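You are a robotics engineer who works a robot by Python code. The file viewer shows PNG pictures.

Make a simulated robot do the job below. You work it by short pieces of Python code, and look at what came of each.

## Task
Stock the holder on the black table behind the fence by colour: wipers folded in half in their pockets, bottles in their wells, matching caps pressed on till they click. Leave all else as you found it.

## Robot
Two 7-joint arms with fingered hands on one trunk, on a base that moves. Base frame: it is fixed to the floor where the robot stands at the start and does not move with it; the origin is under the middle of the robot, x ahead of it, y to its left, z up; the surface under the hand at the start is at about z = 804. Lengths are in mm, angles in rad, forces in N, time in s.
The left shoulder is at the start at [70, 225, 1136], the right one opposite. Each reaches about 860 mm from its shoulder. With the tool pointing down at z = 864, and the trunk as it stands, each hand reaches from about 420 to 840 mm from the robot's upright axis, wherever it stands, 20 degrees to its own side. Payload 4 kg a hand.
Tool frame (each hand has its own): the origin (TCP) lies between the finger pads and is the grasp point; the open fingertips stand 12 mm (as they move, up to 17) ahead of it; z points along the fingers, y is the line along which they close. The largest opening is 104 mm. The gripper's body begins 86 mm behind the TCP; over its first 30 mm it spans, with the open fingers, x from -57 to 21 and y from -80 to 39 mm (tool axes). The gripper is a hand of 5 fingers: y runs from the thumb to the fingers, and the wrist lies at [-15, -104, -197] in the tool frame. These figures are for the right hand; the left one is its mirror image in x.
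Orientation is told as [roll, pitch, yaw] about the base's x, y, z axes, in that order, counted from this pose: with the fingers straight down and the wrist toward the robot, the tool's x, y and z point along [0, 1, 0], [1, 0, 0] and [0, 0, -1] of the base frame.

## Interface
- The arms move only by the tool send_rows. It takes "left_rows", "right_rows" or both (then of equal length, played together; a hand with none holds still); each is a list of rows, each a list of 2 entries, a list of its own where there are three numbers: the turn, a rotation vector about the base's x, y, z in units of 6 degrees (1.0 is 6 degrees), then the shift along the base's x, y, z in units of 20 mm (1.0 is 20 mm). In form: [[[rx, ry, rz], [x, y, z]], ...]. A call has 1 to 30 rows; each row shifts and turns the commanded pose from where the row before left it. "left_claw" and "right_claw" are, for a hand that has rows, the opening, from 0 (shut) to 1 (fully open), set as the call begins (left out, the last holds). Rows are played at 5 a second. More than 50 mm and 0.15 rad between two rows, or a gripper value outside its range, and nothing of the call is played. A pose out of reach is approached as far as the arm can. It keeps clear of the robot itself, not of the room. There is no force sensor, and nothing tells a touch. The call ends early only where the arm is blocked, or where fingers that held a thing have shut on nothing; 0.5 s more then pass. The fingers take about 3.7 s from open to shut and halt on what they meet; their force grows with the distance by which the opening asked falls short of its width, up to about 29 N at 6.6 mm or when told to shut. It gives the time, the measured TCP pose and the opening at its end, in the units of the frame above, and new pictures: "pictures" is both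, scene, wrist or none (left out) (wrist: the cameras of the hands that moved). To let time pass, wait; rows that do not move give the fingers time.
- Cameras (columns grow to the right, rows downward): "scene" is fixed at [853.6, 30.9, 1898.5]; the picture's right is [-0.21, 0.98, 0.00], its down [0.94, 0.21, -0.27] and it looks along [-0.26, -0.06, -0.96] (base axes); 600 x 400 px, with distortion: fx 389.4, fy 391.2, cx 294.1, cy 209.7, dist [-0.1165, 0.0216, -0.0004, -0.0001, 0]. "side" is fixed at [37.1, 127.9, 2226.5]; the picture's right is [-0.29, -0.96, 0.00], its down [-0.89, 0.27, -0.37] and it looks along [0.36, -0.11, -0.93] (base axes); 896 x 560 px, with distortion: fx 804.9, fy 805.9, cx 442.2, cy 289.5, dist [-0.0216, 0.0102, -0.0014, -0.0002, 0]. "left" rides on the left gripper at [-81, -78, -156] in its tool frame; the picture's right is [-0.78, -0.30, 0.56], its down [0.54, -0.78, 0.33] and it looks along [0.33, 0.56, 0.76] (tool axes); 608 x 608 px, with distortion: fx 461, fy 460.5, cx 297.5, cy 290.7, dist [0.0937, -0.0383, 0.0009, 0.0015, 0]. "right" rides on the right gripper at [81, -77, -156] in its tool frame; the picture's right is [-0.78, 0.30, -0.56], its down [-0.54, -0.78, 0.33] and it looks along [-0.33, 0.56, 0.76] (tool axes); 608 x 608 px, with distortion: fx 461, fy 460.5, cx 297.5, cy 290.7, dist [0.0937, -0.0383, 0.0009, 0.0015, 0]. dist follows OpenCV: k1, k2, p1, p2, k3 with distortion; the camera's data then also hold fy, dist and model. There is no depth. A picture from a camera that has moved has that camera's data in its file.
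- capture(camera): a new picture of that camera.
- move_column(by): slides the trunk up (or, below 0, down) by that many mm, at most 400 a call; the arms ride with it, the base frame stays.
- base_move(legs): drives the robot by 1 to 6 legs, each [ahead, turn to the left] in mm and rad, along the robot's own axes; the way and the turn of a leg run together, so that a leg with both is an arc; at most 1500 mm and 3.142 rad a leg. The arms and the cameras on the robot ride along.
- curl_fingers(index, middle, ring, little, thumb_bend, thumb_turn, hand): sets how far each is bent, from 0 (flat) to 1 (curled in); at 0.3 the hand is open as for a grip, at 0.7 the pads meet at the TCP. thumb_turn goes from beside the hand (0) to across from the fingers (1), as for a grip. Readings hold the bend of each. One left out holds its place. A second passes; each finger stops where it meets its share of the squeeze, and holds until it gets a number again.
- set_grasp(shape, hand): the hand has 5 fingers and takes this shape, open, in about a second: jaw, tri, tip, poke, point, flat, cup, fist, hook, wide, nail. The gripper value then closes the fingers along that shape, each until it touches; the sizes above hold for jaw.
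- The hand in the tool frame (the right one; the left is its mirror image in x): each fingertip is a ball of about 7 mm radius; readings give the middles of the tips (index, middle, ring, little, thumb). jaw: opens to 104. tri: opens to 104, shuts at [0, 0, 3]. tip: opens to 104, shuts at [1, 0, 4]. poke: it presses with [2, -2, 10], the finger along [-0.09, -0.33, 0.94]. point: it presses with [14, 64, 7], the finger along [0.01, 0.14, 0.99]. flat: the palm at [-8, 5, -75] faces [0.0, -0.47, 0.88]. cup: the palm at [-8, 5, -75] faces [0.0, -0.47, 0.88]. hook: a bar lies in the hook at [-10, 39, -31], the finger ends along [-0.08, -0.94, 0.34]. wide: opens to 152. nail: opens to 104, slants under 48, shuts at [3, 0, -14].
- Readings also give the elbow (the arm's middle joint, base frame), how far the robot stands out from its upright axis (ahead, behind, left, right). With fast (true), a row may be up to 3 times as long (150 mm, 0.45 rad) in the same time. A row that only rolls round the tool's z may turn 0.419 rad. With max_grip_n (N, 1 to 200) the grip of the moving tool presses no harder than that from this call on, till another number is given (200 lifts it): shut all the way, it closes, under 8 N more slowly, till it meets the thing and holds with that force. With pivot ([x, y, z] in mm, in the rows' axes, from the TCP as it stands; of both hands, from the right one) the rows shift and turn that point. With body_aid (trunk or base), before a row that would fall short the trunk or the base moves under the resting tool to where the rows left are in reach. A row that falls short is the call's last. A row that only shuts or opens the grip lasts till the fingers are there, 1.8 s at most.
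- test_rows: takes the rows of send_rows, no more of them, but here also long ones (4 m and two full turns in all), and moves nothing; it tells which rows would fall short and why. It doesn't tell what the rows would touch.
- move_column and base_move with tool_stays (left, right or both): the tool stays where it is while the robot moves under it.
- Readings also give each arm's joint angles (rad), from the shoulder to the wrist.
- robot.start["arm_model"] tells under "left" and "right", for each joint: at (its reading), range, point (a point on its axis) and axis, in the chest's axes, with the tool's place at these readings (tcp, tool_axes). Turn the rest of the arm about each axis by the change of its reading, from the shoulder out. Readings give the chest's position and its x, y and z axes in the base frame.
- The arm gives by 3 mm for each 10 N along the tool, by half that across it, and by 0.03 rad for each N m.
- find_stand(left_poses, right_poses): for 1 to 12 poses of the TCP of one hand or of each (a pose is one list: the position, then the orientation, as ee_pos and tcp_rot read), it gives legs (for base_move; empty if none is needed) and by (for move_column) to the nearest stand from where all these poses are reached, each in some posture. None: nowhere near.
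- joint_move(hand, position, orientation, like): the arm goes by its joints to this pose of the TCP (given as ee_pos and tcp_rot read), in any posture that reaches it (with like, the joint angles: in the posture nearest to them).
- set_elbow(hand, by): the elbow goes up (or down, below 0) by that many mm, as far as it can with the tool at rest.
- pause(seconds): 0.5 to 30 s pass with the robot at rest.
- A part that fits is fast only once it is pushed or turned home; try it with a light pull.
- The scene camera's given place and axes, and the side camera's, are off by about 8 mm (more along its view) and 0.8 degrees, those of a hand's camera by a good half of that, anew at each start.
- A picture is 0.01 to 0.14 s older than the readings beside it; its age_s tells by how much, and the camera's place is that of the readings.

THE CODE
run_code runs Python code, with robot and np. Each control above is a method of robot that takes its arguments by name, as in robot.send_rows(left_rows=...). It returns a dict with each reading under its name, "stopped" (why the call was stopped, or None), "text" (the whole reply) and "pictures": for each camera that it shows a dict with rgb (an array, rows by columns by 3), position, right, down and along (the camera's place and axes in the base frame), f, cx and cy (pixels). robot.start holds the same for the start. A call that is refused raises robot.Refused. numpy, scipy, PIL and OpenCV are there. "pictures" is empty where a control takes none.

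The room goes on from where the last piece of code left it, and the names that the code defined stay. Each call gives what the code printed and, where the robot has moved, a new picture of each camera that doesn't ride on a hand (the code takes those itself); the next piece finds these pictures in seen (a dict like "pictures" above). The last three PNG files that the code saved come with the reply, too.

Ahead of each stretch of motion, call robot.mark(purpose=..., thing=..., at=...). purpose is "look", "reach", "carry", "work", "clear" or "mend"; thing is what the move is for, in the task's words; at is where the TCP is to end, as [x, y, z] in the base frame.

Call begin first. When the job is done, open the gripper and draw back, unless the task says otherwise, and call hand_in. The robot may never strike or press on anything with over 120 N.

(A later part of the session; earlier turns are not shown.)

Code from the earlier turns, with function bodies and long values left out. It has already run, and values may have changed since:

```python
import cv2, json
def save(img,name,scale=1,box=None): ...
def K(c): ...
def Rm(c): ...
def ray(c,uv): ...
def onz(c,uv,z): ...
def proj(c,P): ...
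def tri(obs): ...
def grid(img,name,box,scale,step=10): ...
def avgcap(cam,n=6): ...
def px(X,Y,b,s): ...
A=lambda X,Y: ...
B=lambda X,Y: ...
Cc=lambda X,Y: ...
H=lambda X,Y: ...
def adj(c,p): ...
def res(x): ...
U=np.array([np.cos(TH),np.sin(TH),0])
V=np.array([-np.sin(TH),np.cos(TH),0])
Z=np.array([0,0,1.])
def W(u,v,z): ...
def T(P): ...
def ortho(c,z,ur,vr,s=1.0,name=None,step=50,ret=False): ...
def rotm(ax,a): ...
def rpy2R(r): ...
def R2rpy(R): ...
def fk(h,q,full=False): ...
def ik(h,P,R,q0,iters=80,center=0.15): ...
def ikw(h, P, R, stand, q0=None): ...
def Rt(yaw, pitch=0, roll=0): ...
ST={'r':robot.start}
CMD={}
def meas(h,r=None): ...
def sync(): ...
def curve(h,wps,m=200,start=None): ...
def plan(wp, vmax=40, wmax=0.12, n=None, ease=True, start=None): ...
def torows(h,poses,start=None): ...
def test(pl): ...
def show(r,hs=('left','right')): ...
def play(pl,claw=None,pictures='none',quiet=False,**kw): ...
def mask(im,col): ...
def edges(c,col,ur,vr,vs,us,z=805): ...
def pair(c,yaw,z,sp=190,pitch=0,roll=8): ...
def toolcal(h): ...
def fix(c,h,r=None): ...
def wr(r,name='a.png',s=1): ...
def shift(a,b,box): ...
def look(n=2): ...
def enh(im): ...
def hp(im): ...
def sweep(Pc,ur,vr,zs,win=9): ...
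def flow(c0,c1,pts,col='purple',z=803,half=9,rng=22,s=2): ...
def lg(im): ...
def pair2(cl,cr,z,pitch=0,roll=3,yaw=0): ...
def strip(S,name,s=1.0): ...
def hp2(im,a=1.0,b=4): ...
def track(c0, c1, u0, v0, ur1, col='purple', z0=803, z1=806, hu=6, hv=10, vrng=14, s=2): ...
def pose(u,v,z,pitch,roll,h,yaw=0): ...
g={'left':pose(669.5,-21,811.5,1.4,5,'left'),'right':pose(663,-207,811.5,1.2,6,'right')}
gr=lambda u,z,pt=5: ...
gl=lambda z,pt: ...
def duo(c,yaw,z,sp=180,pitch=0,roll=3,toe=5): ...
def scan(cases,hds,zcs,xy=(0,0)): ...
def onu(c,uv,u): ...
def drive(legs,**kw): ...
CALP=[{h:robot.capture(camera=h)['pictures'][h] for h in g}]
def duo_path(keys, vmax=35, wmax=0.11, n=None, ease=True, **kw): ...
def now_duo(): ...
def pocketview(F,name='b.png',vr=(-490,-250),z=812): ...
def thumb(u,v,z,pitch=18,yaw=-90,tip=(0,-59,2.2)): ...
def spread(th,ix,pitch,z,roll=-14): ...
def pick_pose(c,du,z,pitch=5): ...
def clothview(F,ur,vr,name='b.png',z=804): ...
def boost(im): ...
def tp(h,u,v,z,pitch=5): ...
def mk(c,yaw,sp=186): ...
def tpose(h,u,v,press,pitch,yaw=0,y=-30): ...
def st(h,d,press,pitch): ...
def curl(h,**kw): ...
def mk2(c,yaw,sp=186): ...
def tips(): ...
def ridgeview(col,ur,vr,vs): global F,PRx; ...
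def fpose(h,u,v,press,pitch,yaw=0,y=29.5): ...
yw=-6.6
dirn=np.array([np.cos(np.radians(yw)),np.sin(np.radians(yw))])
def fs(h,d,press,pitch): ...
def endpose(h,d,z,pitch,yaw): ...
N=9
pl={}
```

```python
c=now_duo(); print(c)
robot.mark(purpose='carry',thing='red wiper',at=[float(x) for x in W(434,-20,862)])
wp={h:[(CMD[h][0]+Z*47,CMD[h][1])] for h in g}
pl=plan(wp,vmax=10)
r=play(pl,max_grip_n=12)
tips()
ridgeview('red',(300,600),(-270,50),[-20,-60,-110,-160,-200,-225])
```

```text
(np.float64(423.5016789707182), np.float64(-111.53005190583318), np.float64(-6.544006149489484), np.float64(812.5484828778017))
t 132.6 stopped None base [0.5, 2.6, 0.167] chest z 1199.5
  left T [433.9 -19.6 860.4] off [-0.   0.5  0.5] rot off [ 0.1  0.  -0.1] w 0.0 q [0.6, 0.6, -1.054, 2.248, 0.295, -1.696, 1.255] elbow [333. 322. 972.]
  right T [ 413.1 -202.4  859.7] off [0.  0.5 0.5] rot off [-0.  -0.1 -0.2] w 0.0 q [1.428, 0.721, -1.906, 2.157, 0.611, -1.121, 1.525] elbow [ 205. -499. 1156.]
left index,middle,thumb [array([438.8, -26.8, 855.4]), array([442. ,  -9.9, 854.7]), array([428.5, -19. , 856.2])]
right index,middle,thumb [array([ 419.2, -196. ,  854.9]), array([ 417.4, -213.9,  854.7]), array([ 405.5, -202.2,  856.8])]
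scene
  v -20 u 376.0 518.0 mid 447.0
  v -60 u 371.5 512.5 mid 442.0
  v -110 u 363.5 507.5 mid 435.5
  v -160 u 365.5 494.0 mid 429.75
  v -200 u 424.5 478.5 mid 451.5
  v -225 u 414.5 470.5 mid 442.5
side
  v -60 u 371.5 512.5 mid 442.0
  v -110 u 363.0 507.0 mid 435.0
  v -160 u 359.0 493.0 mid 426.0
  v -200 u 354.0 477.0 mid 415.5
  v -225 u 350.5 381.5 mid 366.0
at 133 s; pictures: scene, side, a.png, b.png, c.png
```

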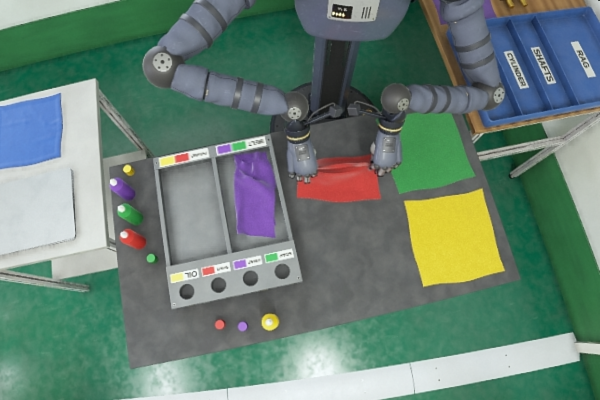

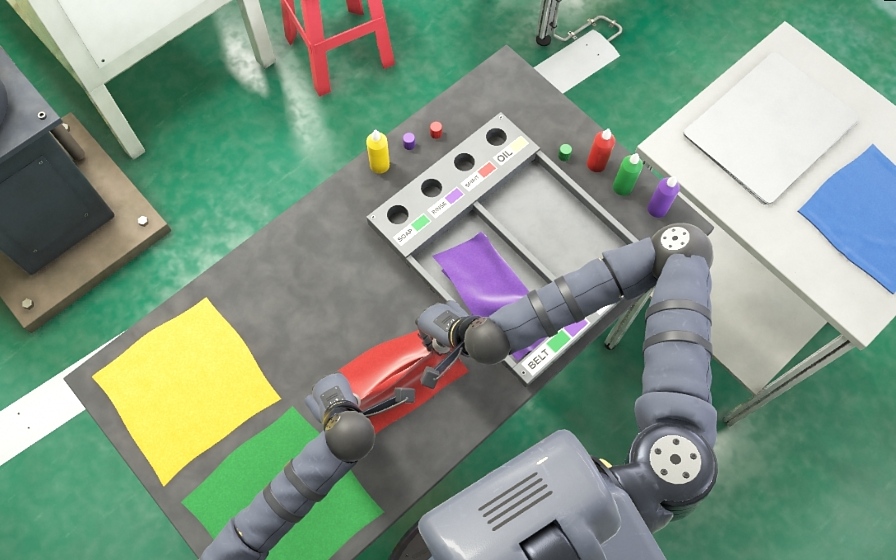

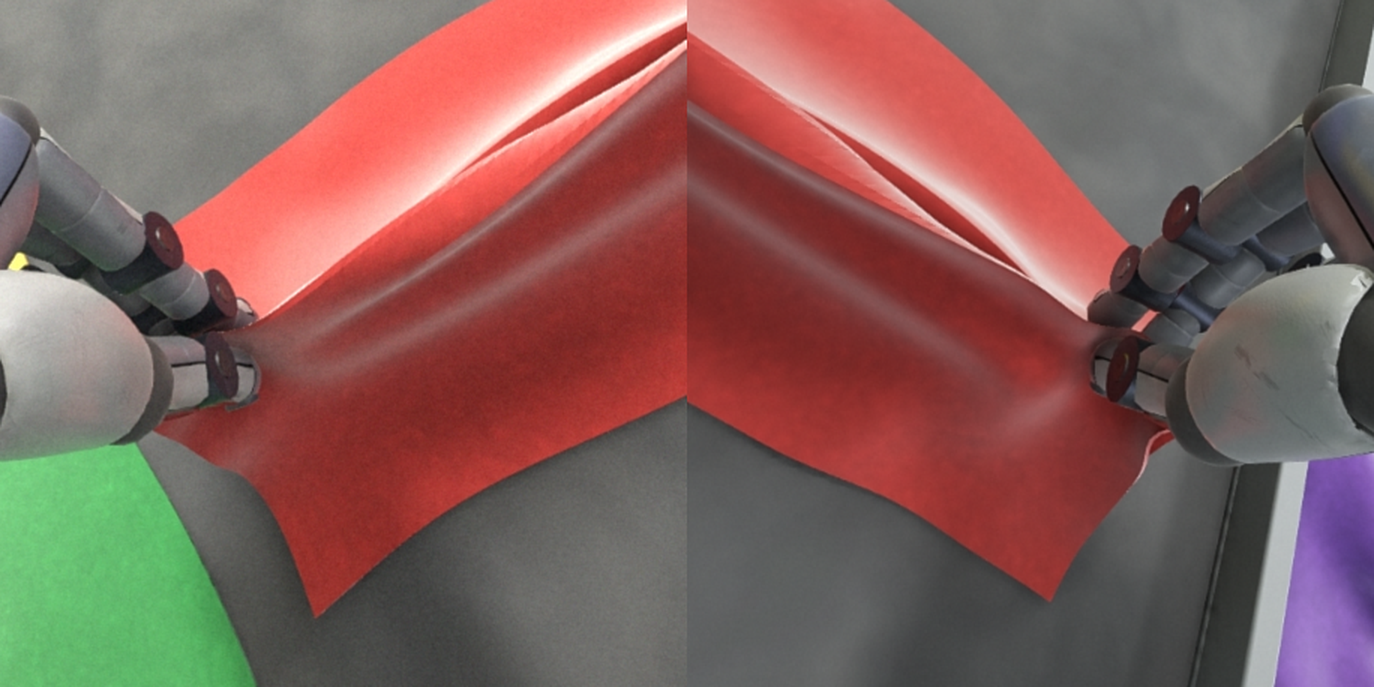

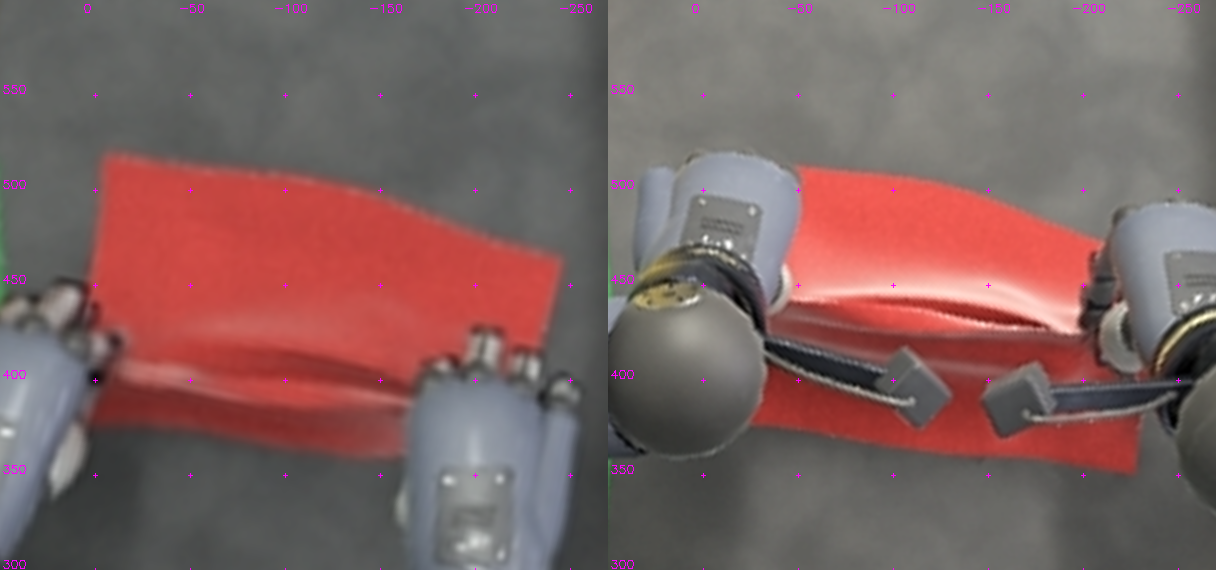

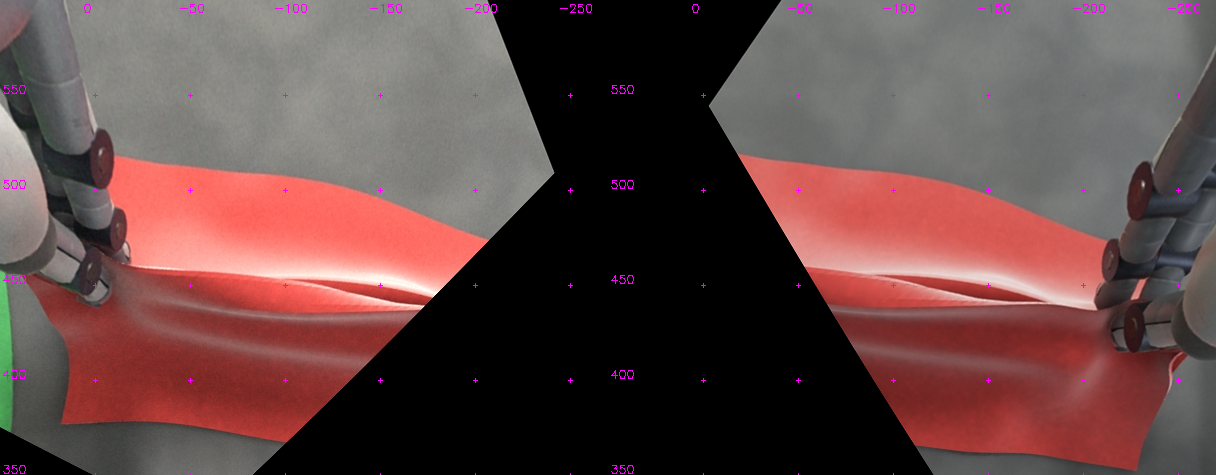

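```python
c=now_duo(); print(c, np.linalg.norm(CMD['left'][0]-CMD['right'][0]))
robot.mark(purpose='carry',thing='red wiper',at=[float(x) for x in W(450,-20,950)])
pl=duo_path([(c[0],c[1],c[2],c[3],-3),(c[0]+4,c[1],c[2],905,-1),(440,c[1],c[2],948,0)],vmax=18,sp=185)
print(test(pl))
r=play(pl)
ridgeview('red',(300,600),(-270,50),[])
```

```text
(np.float64(423.5016789707182), np.float64(-111.53005190583318), np.float64(-6.544006149489484), np.float64(859.5484828778017)) 183.95546663552167
every row is in reach
left fingertips at the last pose, as now bent (base frame): [[426.0, 165.0, 944.0], [421.0, 182.0, 943.0], [411.0, 197.0, 946.0], [409.0, 213.0, 958.0], [412.0, 168.0, 943.0]]
right fingertips at the last pose, as now bent (base frame): [[478.0, 3.0, 944.0], [484.0, -14.0, 944.0], [486.0, -32.0, 946.0], [494.0, -46.0, 959.0], [469.0, -9.0, 945.0]]
{'stopped': None, 'text': 'every row is in reach\nleft fingertips at the last pose, as now bent (base frame): [[426.0, 165.0, 944.0], [421.0, 182.0, 943.0], [411.0, 197.0, 946.0], [409.0, 213.0, 958.0], [412.0, 168.0, 943.0]]\nright fingertips at the last pose, as now bent (base frame): [[478.0, 3.0, 944.0], [484.0, -14.0, 944.0], [486.0, -32.0, 946.0], [494.0, -46.0, 959.0], [469.0, -9.0, 945.0]]', 'every row is in reach': '', 'left fingertips at the last pose, as now bent (base frame)': [[426.0, 165.0, 944.0], [421.0, 182.0, 943.0], [411.0, 197.0, 946.0], [409.0, 213.0, 958.0], [412.0, 168.0, 943.0]], 'right fingertips at the last pose, as now bent (base frame)': [[478.0, 3.0, 944.0], [484.0, -14.0, 944.0], [486.0, -32.0, 946.0], [494.0, -46.0, 959.0], [469.0, -9.0, 945.0]], 'pictures': {}}
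t 134.7 stopped None base [0.5, 2.6, 0.167] chest z 1199.6
  left T [450.3 -19.6 948.1] off [-0.2  0.   0.1] rot off [-0.   0.2 -0.2] w 0.0 q [0.754, 0.55, -0.929, 2.327, 0.438, -1.895, 1.211] elbow [367. 299. 997.]
  right T [ 429.6 -203.3  948.6] off [0.1 0.1 0.6] rot off [-0.  -0.1  0.1] w 0.0 q [1.607, 0.749, -1.81, 2.225, 0.813, -1.189, 1.452] elbow [ 202. -505. 1204.]
scene
side
at 137 s; pictures: scene, side, a.png, b.png, c.png
```

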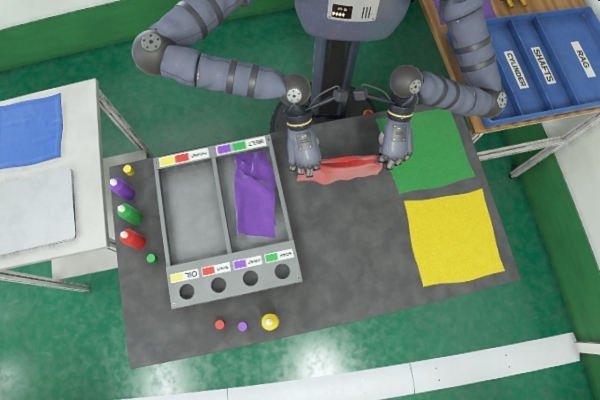

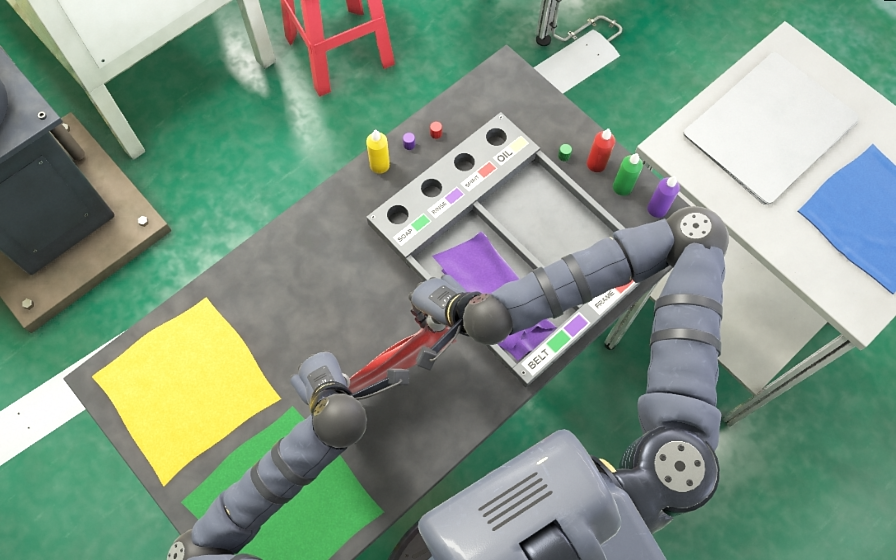

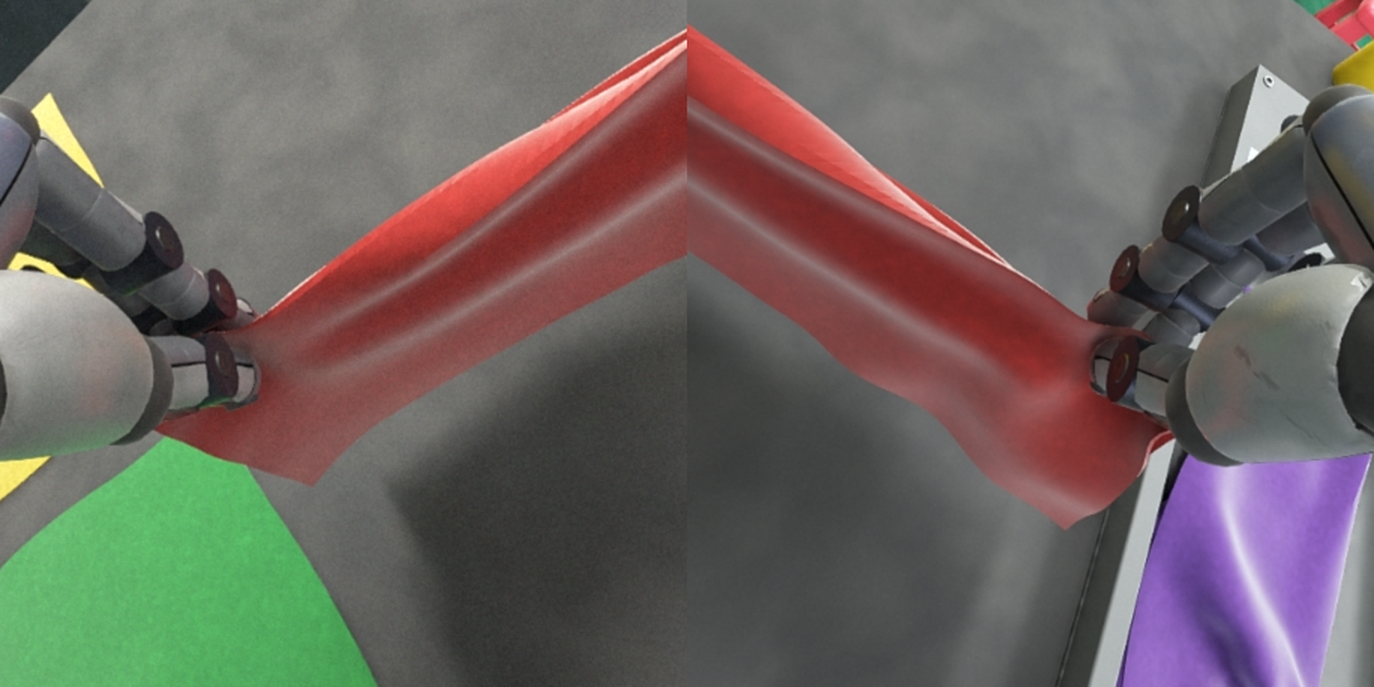

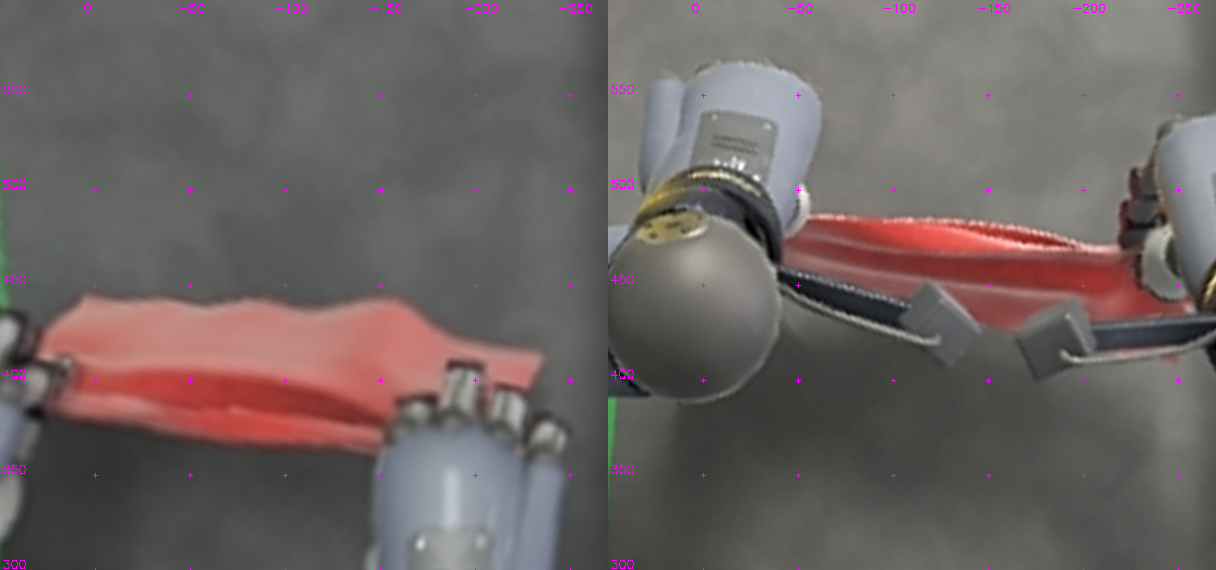

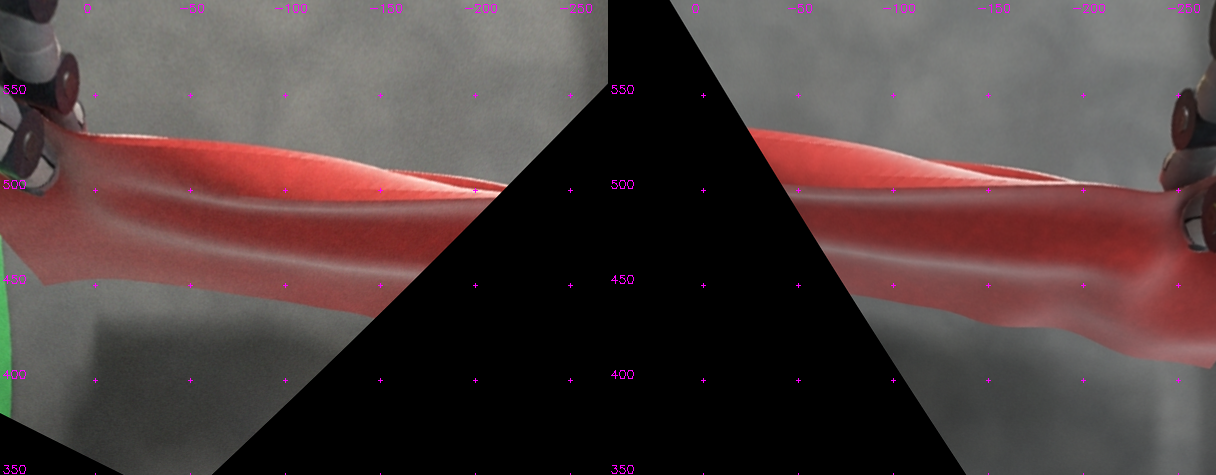

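```python
c=now_duo()
robot.mark(purpose='carry',thing='red wiper',at=[float(x) for x in W(538,-522,835)])
pl=duo_path([(c[0],c[1],c[2],c[3],0),(c[0]+25,c[1],c[2]-8,966,2)],vmax=18,sp=185)
r=play(pl)
hd=np.degrees(ST['r']['base'][2]) if 'base' in ST['r'] else None
print([k for k in ST['r'] if 'base' in k])
r=drive([[0,float(np.radians(-50))]])
print(now_duo())
```

```text
t 138.3 stopped None base [0.5, 2.6, 0.167] chest z 1201.0
  left T [488.  -21.7 966.8] off [-0.2  0.3  0.8] rot off [-0.   0.3  0.3] w 0.0 q [0.819, 0.611, -0.883, 2.246, 0.55, -1.735, 1.049] elbow [ 378.  315. 1019.]
  right T [ 442.3 -201.   966.6] off [0.5 0.1 0.6] rot off [-0.   0.1  0.1] w 0.0 q [1.632, 0.686, -1.785, 2.213, 0.81, -1.311, 1.599] elbow [ 217. -492. 1213.]
[]
t 141.5 stopped None base [-0.2, -2.5, -0.703] chest z 1201.0
  left T [ 300.  -385.3  966.4] off [0. 0. 0.] rot off [0. 0. 0.] w 0.0 q [0.813, 0.614, -0.883, 2.25, 0.545, -1.724, 1.045] elbow [ 485.  -81. 1019.]
  right T [ 134.  -466.3  965.9] off [0. 0. 0.] rot off [0. 0. 0.] w 0.0 q [1.628, 0.682, -1.785, 2.213, 0.808, -1.319, 1.607] elbow [-233. -485. 1212.]
(np.float64(216.99977368113986), np.float64(-425.8294855013378), np.float64(-63.98794823818192), np.float64(966.15))
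at 142 s; pictures: scene, side
```

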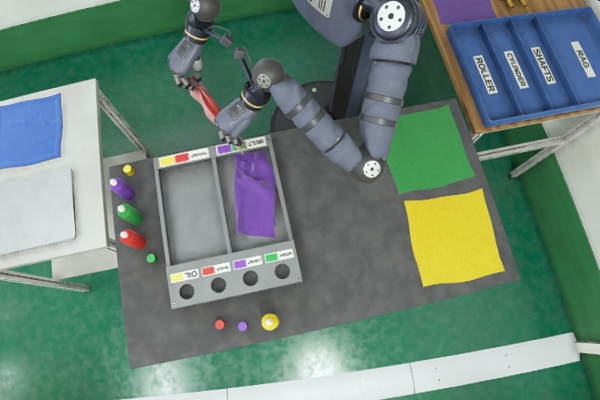

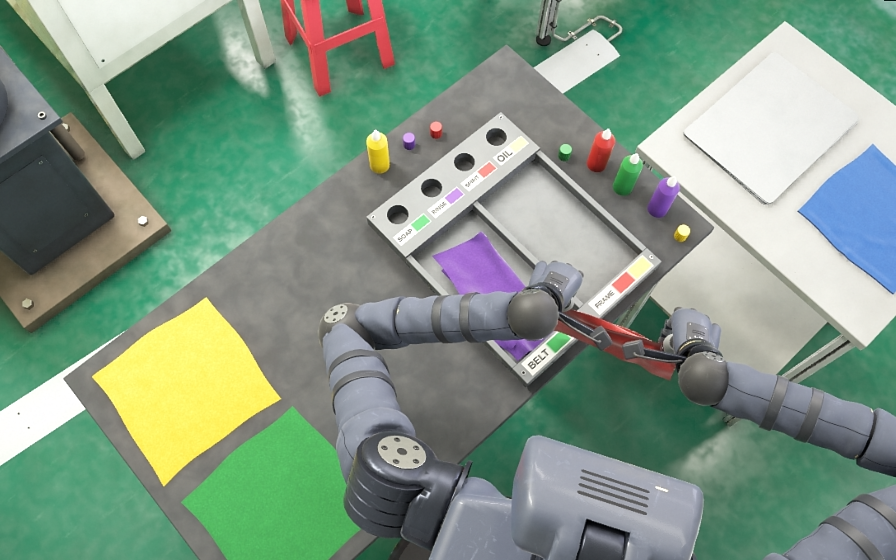

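```python
c=now_duo()
full=[(c[0],c[1],c[2],c[3],2),(350,-545,-80,964,9),(446,-648,-90,950,15)]
pl=duo_path(full,vmax=36,sp=185)
pl2=duo_path([(446,-648,-90,950,15),(446,-630,-90,905,18),(446,-580,-90,868,22),(446,-540,-90,845,25),(446,-516,-90,835,25)],vmax=30,sp=185)
_=test({h:pl[h]+pl2[h] for h in g}); print(len(pl['left']),len(pl2['left']))
```

```text
every row is in reach
left fingertips at the last pose, as now bent (base frame): [[701.0, -256.0, 834.0], [716.0, -249.0, 833.0], [730.0, -238.0, 834.0], [743.0, -229.0, 846.0], [703.0, -243.0, 828.0]]
right fingertips at the last pose, as now bent (base frame): [[545.0, -326.0, 833.0], [529.0, -335.0, 833.0], [511.0, -338.0, 834.0], [496.0, -342.0, 847.0], [533.0, -319.0, 829.0]]
12 9
at 142 s; pictures: scene, side
```

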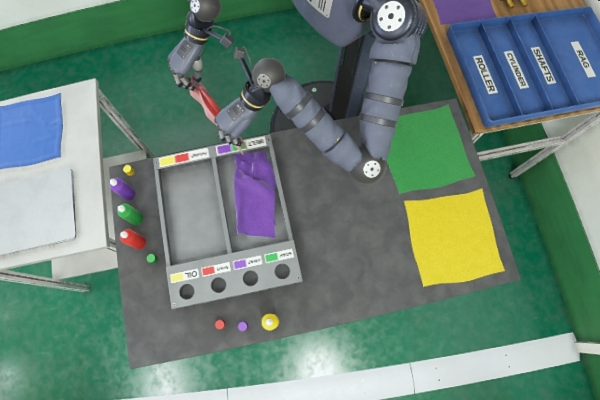

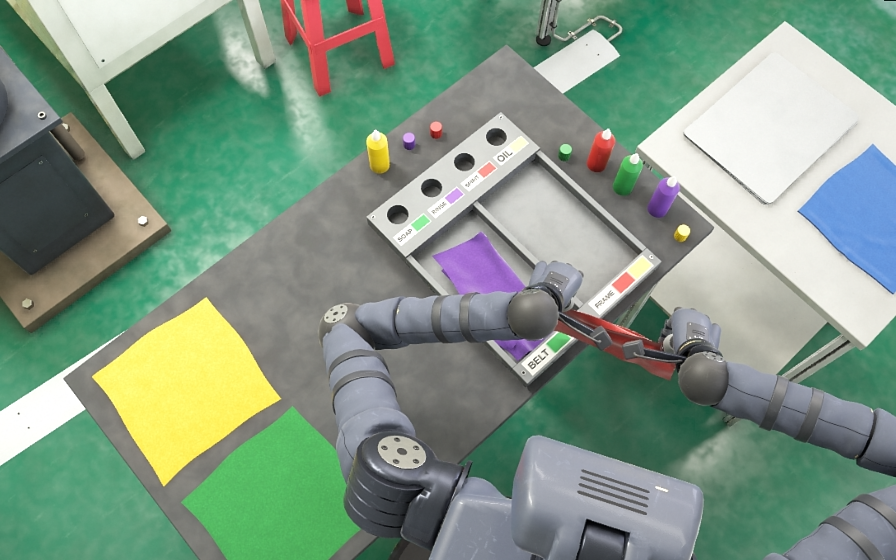

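```python
r=play(pl)
PRx={h:fix(robot.capture(camera=h)['pictures'][h],h) for h in g}
save(np.hstack([PRx['left']['rgb'],PRx['right']['rgb']]),'a.png',1.1)
F=look(2); pocketview(F,vr=(-740,-450),z=830)
```

```text
t 144.7 stopped None base [-0.3, -2.5, -0.703] chest z 1200.7
  left T [ 537.9 -648.1  949.6] off [-0.6 -0.1 -0.4] rot off [ 0.1 -0.1 -0.1] w 0.0 q [1.293, 0.234, -0.677, 0.365, 1.306, -0.845, -0.761] elbow [ 427. -224. 1127.]
  right T [ 353.7 -647.7  950. ] off [0.2 0.3 0. ] rot off [0.  0.1 0.1] w 0.0 q [1.452, -0.127, -1.681, 0.815, 0.632, -1.244, 1.538] elbow [  21. -425. 1160.]
at 145 s; pictures: scene, side, a.png, b.png
```

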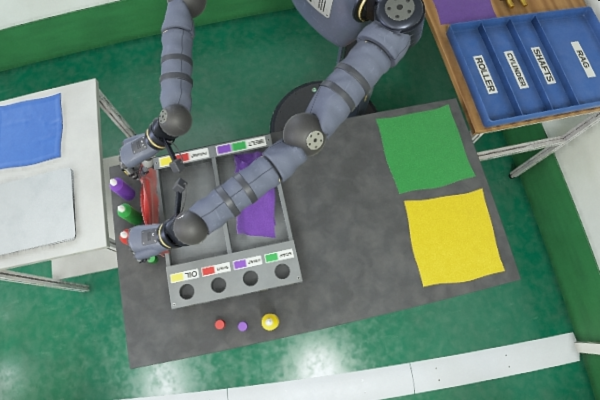

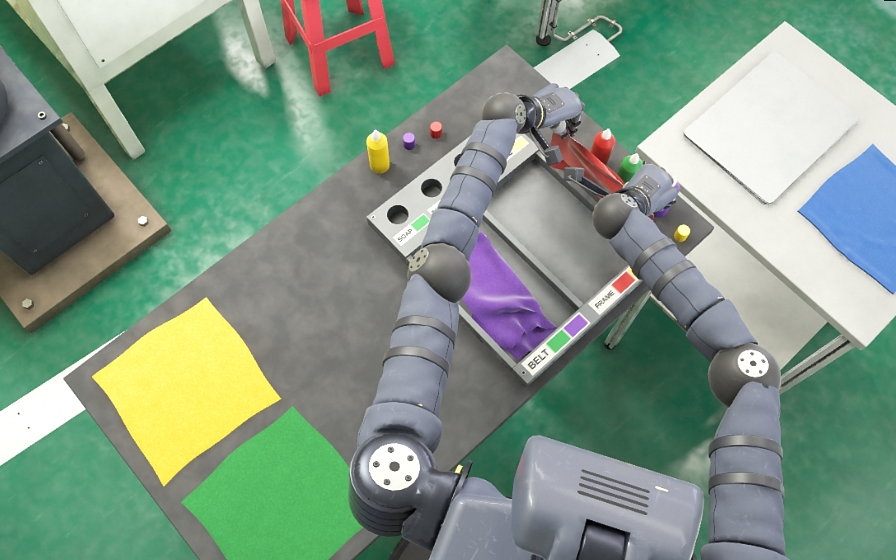

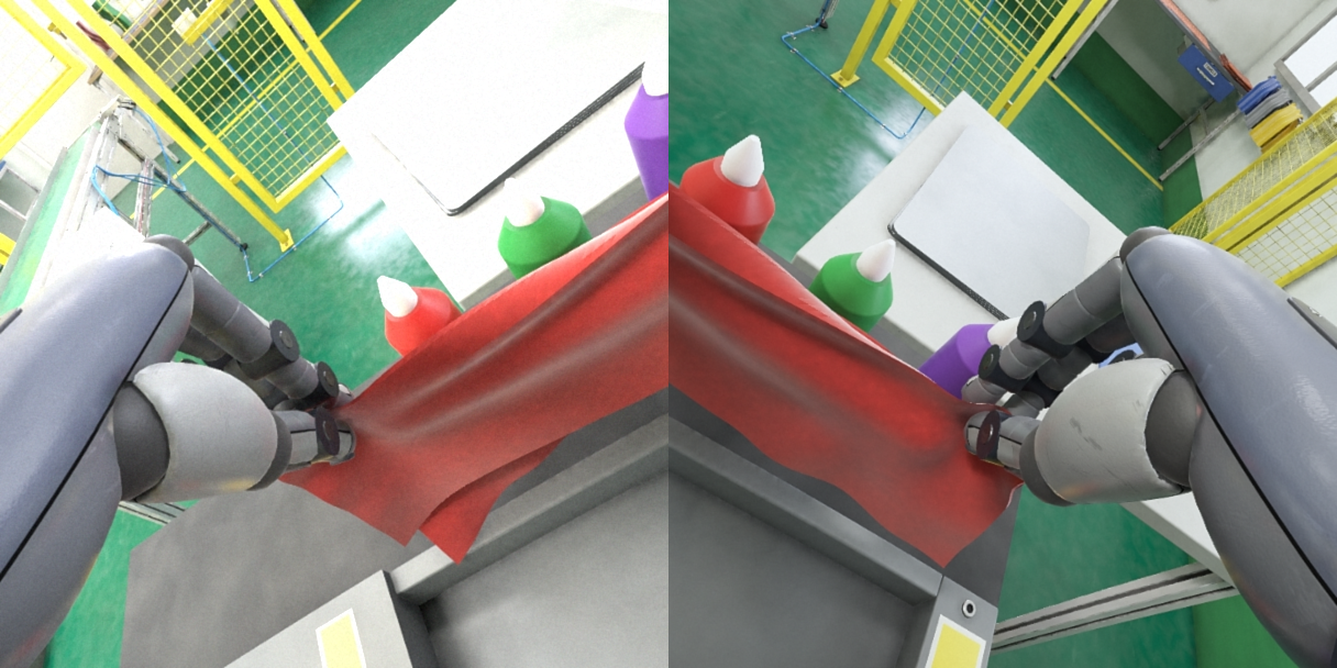

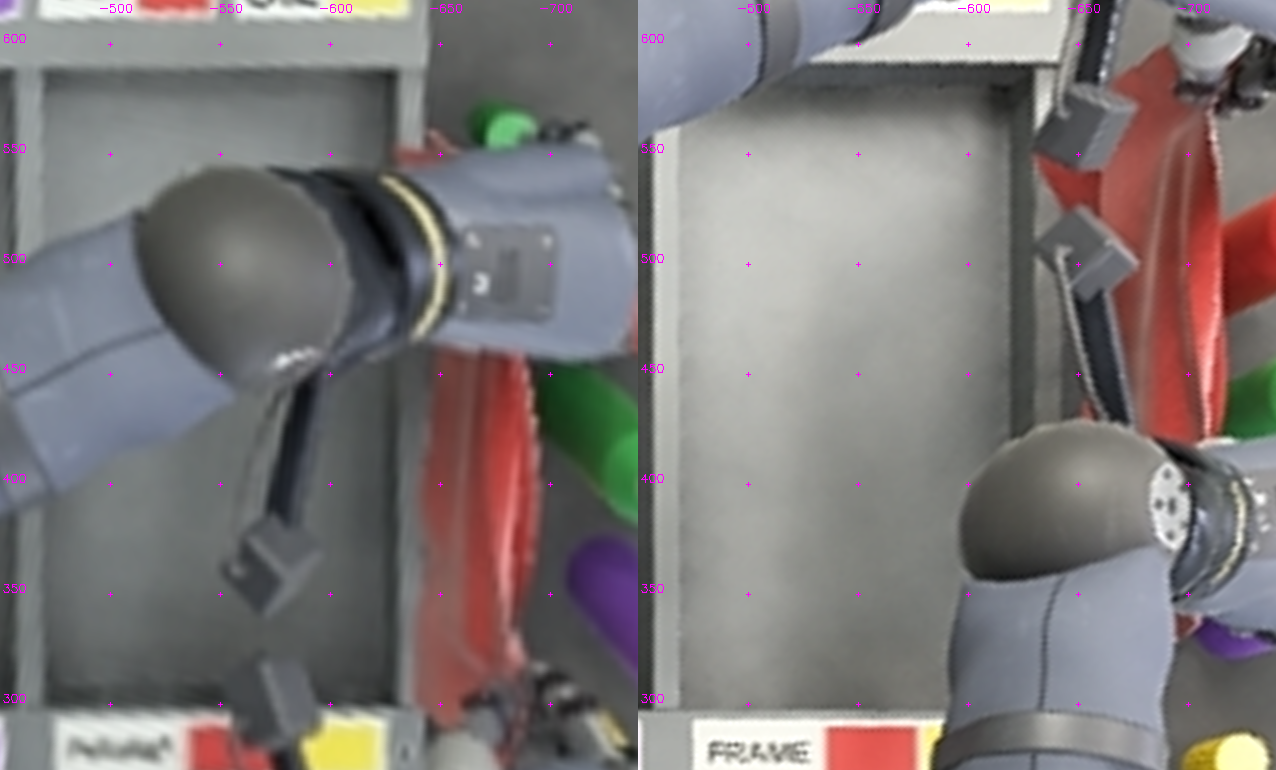

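```python
CALP.append(PRx)
def tri2(obs):
    A=np.zeros((3,3)); b=np.zeros(3); L=[]
    for o,d in obs:
        d=d/np.linalg.norm(d); M=np.eye(3)-np.outer(d,d); A+=M; b+=M@o; L.append((o,M))
    p=np.linalg.solve(A,b); return p,[round(float(np.linalg.norm(M@(p-o))),1) for o,M in L]
def rs(c,px):
    r_=ray(c,px) 
    return r_
```

```text
at 145 s; pictures: none, as the robot has not moved
```

```python
sc=F['scene']; sd=F['side']
pf=proj(sc,W(551,-631,830))[0]; pn=proj(sc,W(562,-645,830))[0]
pfs=proj(sd,W(552,-631,830))[0]
for nm,obs in (('far-left',[(PRx['left'],(417,513)),(sc,pf)]),('far-left',[(PRx['left'],(417,513)),(sd,pfs)]),('near-left',[(PRx['left'],(369,495.5)),(sc,pn)])):
    P,e=tri(obs); print(nm,T(P).round(1),np.round(e,1), 'dist from TCP',np.linalg.norm(P-meas('left')[0]).round(1))
for z in (830,850,860,870): print(z,'right near corner',T(onz(PRx['right'],(946/1.1-608,567/1.1),z)).round(1),'left near',T(onz(PRx['left'],(369,495.5),z)).round(1),'left far',T(onz(PRx['left'],(417,513),z)).round(1))
p=proj(sc,W(446,-650,880))[0].astype(int); q=proj(sd,W(446,-650,880))[0].astype(int)
a=cv2.resize(sc['rgb'][p[1]-70:p[1]+70,p[0]-50:p[0]+50],None,fx=6,fy=6,interpolation=cv2.INTER_CUBIC)
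b=cv2.resize(sd['rgb'][q[1]-70:q[1]+70,q[0]-70:q[0]+70],None,fx=6,fy=6,interpolation=cv2.INTER_CUBIC)
save(np.hstack([a,b]),'a.png')
```

```text
far-left [ 550.9 -631.3  829.9] [0.3 0.3] dist from TCP 121.5
far-left [ 553.6 -634.5  823.3] [0.6 0.6] dist from TCP 128.0
near-left [ 565.6 -640.8  849.5] [1.7 1.7] dist from TCP 104.1
830 right near corner [ 298.7 -650.5  830. ] left near [ 573.4 -652.5  830. ] left far [ 550.8 -631.6  830. ]
850 right near corner [ 308.4 -640.6  850. ] left near [ 565.2 -642.4  850. ] left far [ 544.4 -623.2  850. ]
860 right near corner [ 313.3 -635.6  860. ] left near [ 561.  -637.4  860. ] left far [ 541.1 -619.   860. ]
870 right near corner [ 318.1 -630.6  870. ] left near [ 556.9 -632.3  870. ] left far [ 537.9 -614.8  870. ]
at 145 s; pictures: a.png
```

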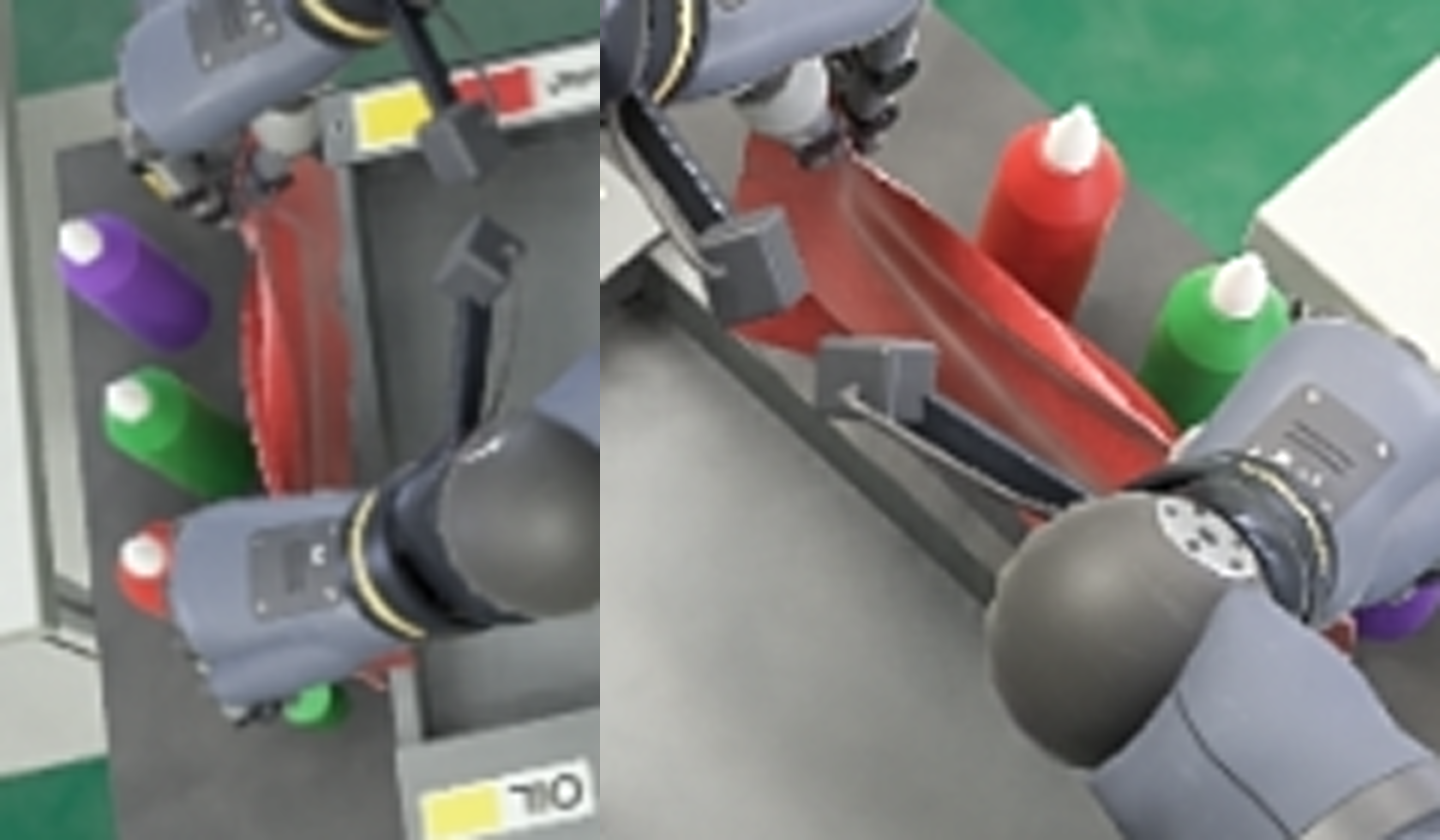

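```python
pl=duo_path([(446,-648,-90,950,15),(447,-630,-90,946,16),(448,-613,-89.5,920,18),(449,-592,-89,896,20)],vmax=12,sp=185)
print(len(pl['left']))
r=play(pl)
PRx={h:fix(robot.capture(camera=h)['pictures'][h],h) for h in g}
save(np.hstack([PRx['left']['rgb'],PRx['right']['rgb']]),'a.png',1.1)
F=look(2); pocketview(F,vr=(-720,-450),z=812)
```

```text
9
t 147.7 stopped None base [-0.2, -2.5, -0.703] chest z 1201.6
  left T [ 541.8 -589.5  896.5] off [0.4 0.9 0.5] rot off [ 0.3 -0.1  0.1] w 0.0 q [0.948, 0.476, -0.651, 0.915, 1.269, -0.745, -0.569] elbow [ 468. -134. 1040.]
  right T [ 356.7 -592.9  896.3] off [0.2 0.7 0.3] rot off [-0.   0.1  0.1] w 0.0 q [1.274, -0.124, -1.628, 0.983, 0.321, -1.374, 1.677] elbow [  15. -415. 1106.]
at 148 s; pictures: scene, side, a.png, b.png
```

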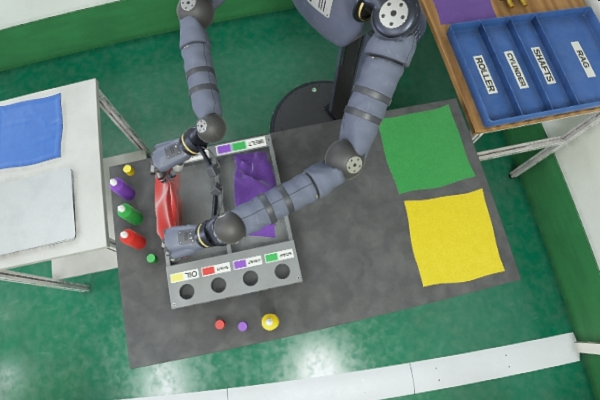

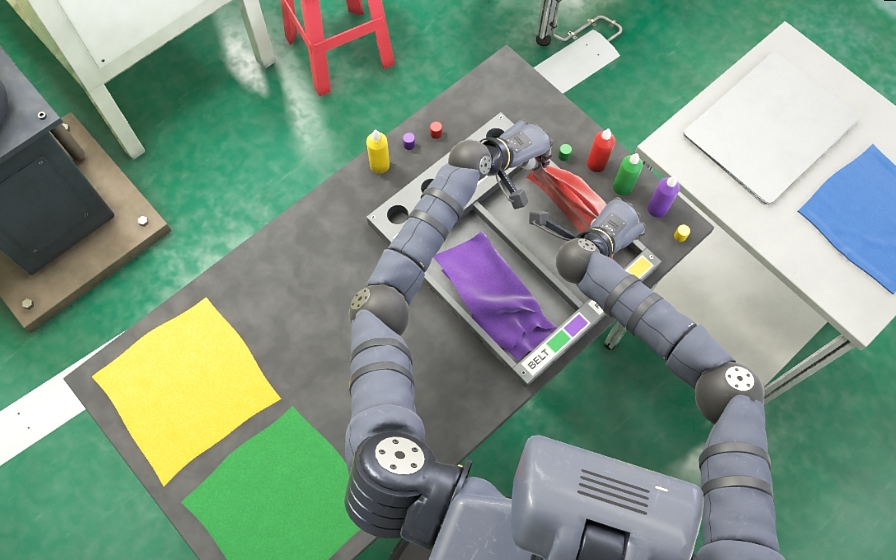

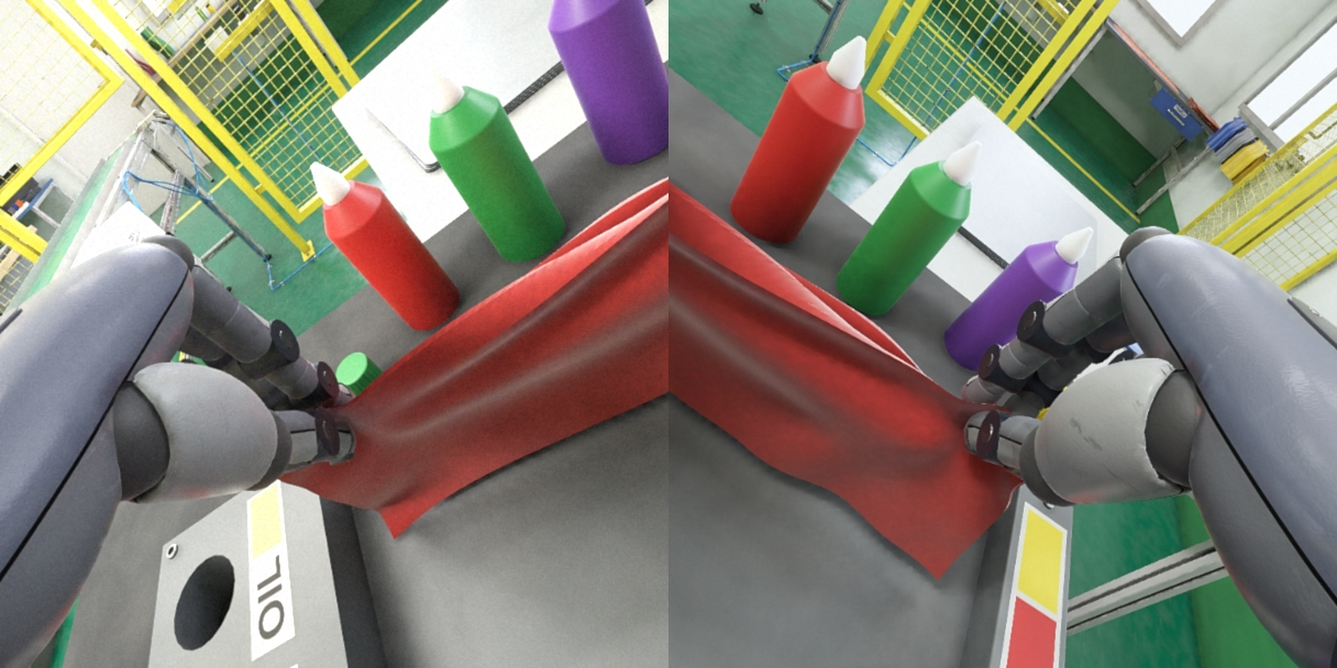

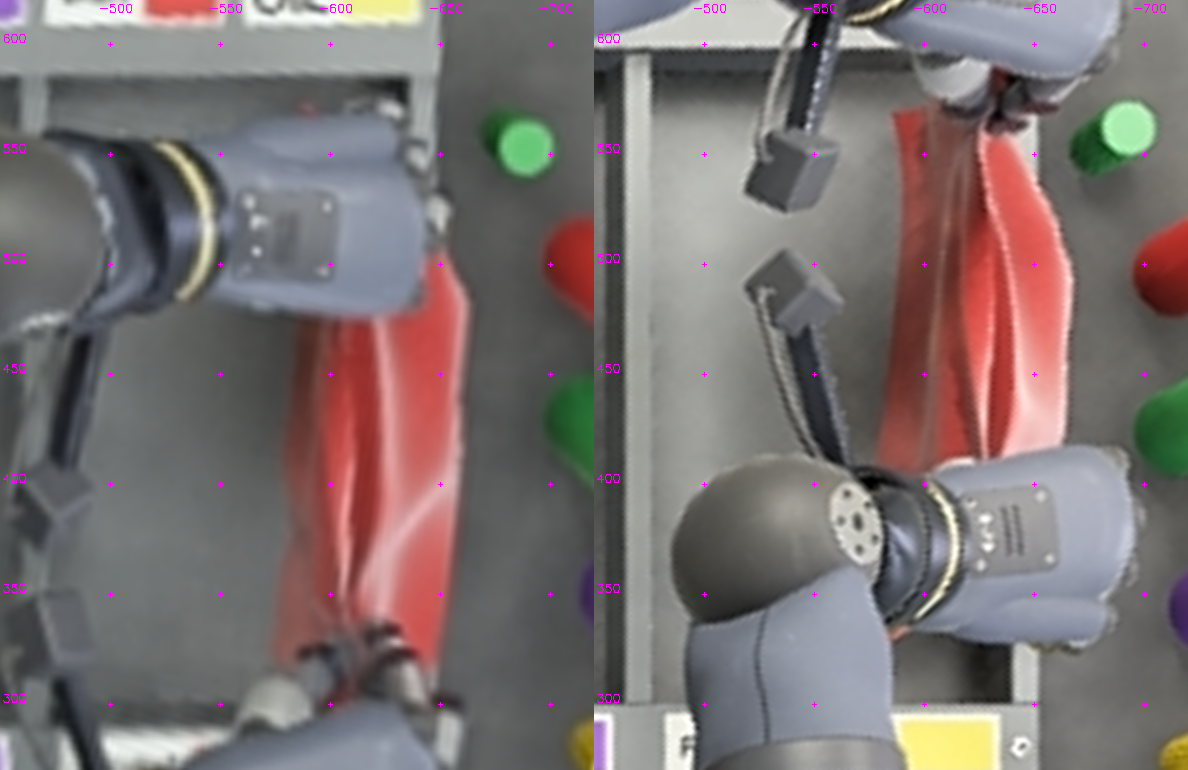

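```python
CALP.append(PRx)
sc=F['scene']; sd=F['side']
pr=(936/1.1-608,580/1.1); plf=(394/1.1,539/1.1)
for z in (807,812,820,830): 
    a=onz(PRx['right'],pr,z); b=onz(PRx['left'],plf,z)
    print(z,'right near',T(a).round(1),np.linalg.norm(a-meas('right')[0]).round(1),'left near',T(b).round(1),np.linalg.norm(b-meas('left')[0]).round(1))
print(T(tri([(PRx['left'],plf),(sd,proj(sd,W(568,-586,812))[0])])[0]))
p=proj(sc,W(446,-600,850))[0].astype(int); q=proj(sd,W(446,-600,850))[0].astype(int)
a=cv2.resize(sc['rgb'][p[1]-70:p[1]+70,p[0]-50:p[0]+50],None,fx=6,fy=6,interpolation=cv2.INTER_CUBIC)
b=cv2.resize(sd['rgb'][q[1]-70:q[1]+70,q[0]-70:q[0]+70],None,fx=6,fy=6,interpolation=cv2.INTER_CUBIC)
save(np.hstack([a,b]),'a.png')
save(np.hstack([ortho(PRx[h],807,(270,620),(-720,-500),2.2) for h in g]),'b.png')
```

```text
807 right near [ 320.4 -580.7  807. ] 97.2 left near [ 569.2 -590.9  807. ] 93.6
812 right near [ 322.8 -577.8  812. ] 92.1 left near [ 566.9 -587.8  812. ] 88.2
820 right near [ 326.7 -573.1  820. ] 84.4 left near [ 563.2 -582.7  820. ] 79.7
830 right near [ 331.5 -567.3  830. ] 75.4 left near [ 558.5 -576.4  830. ] 69.8
[ 566.27924818 -585.27387183  814.89431231]
at 148 s; pictures: a.png, b.png
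```

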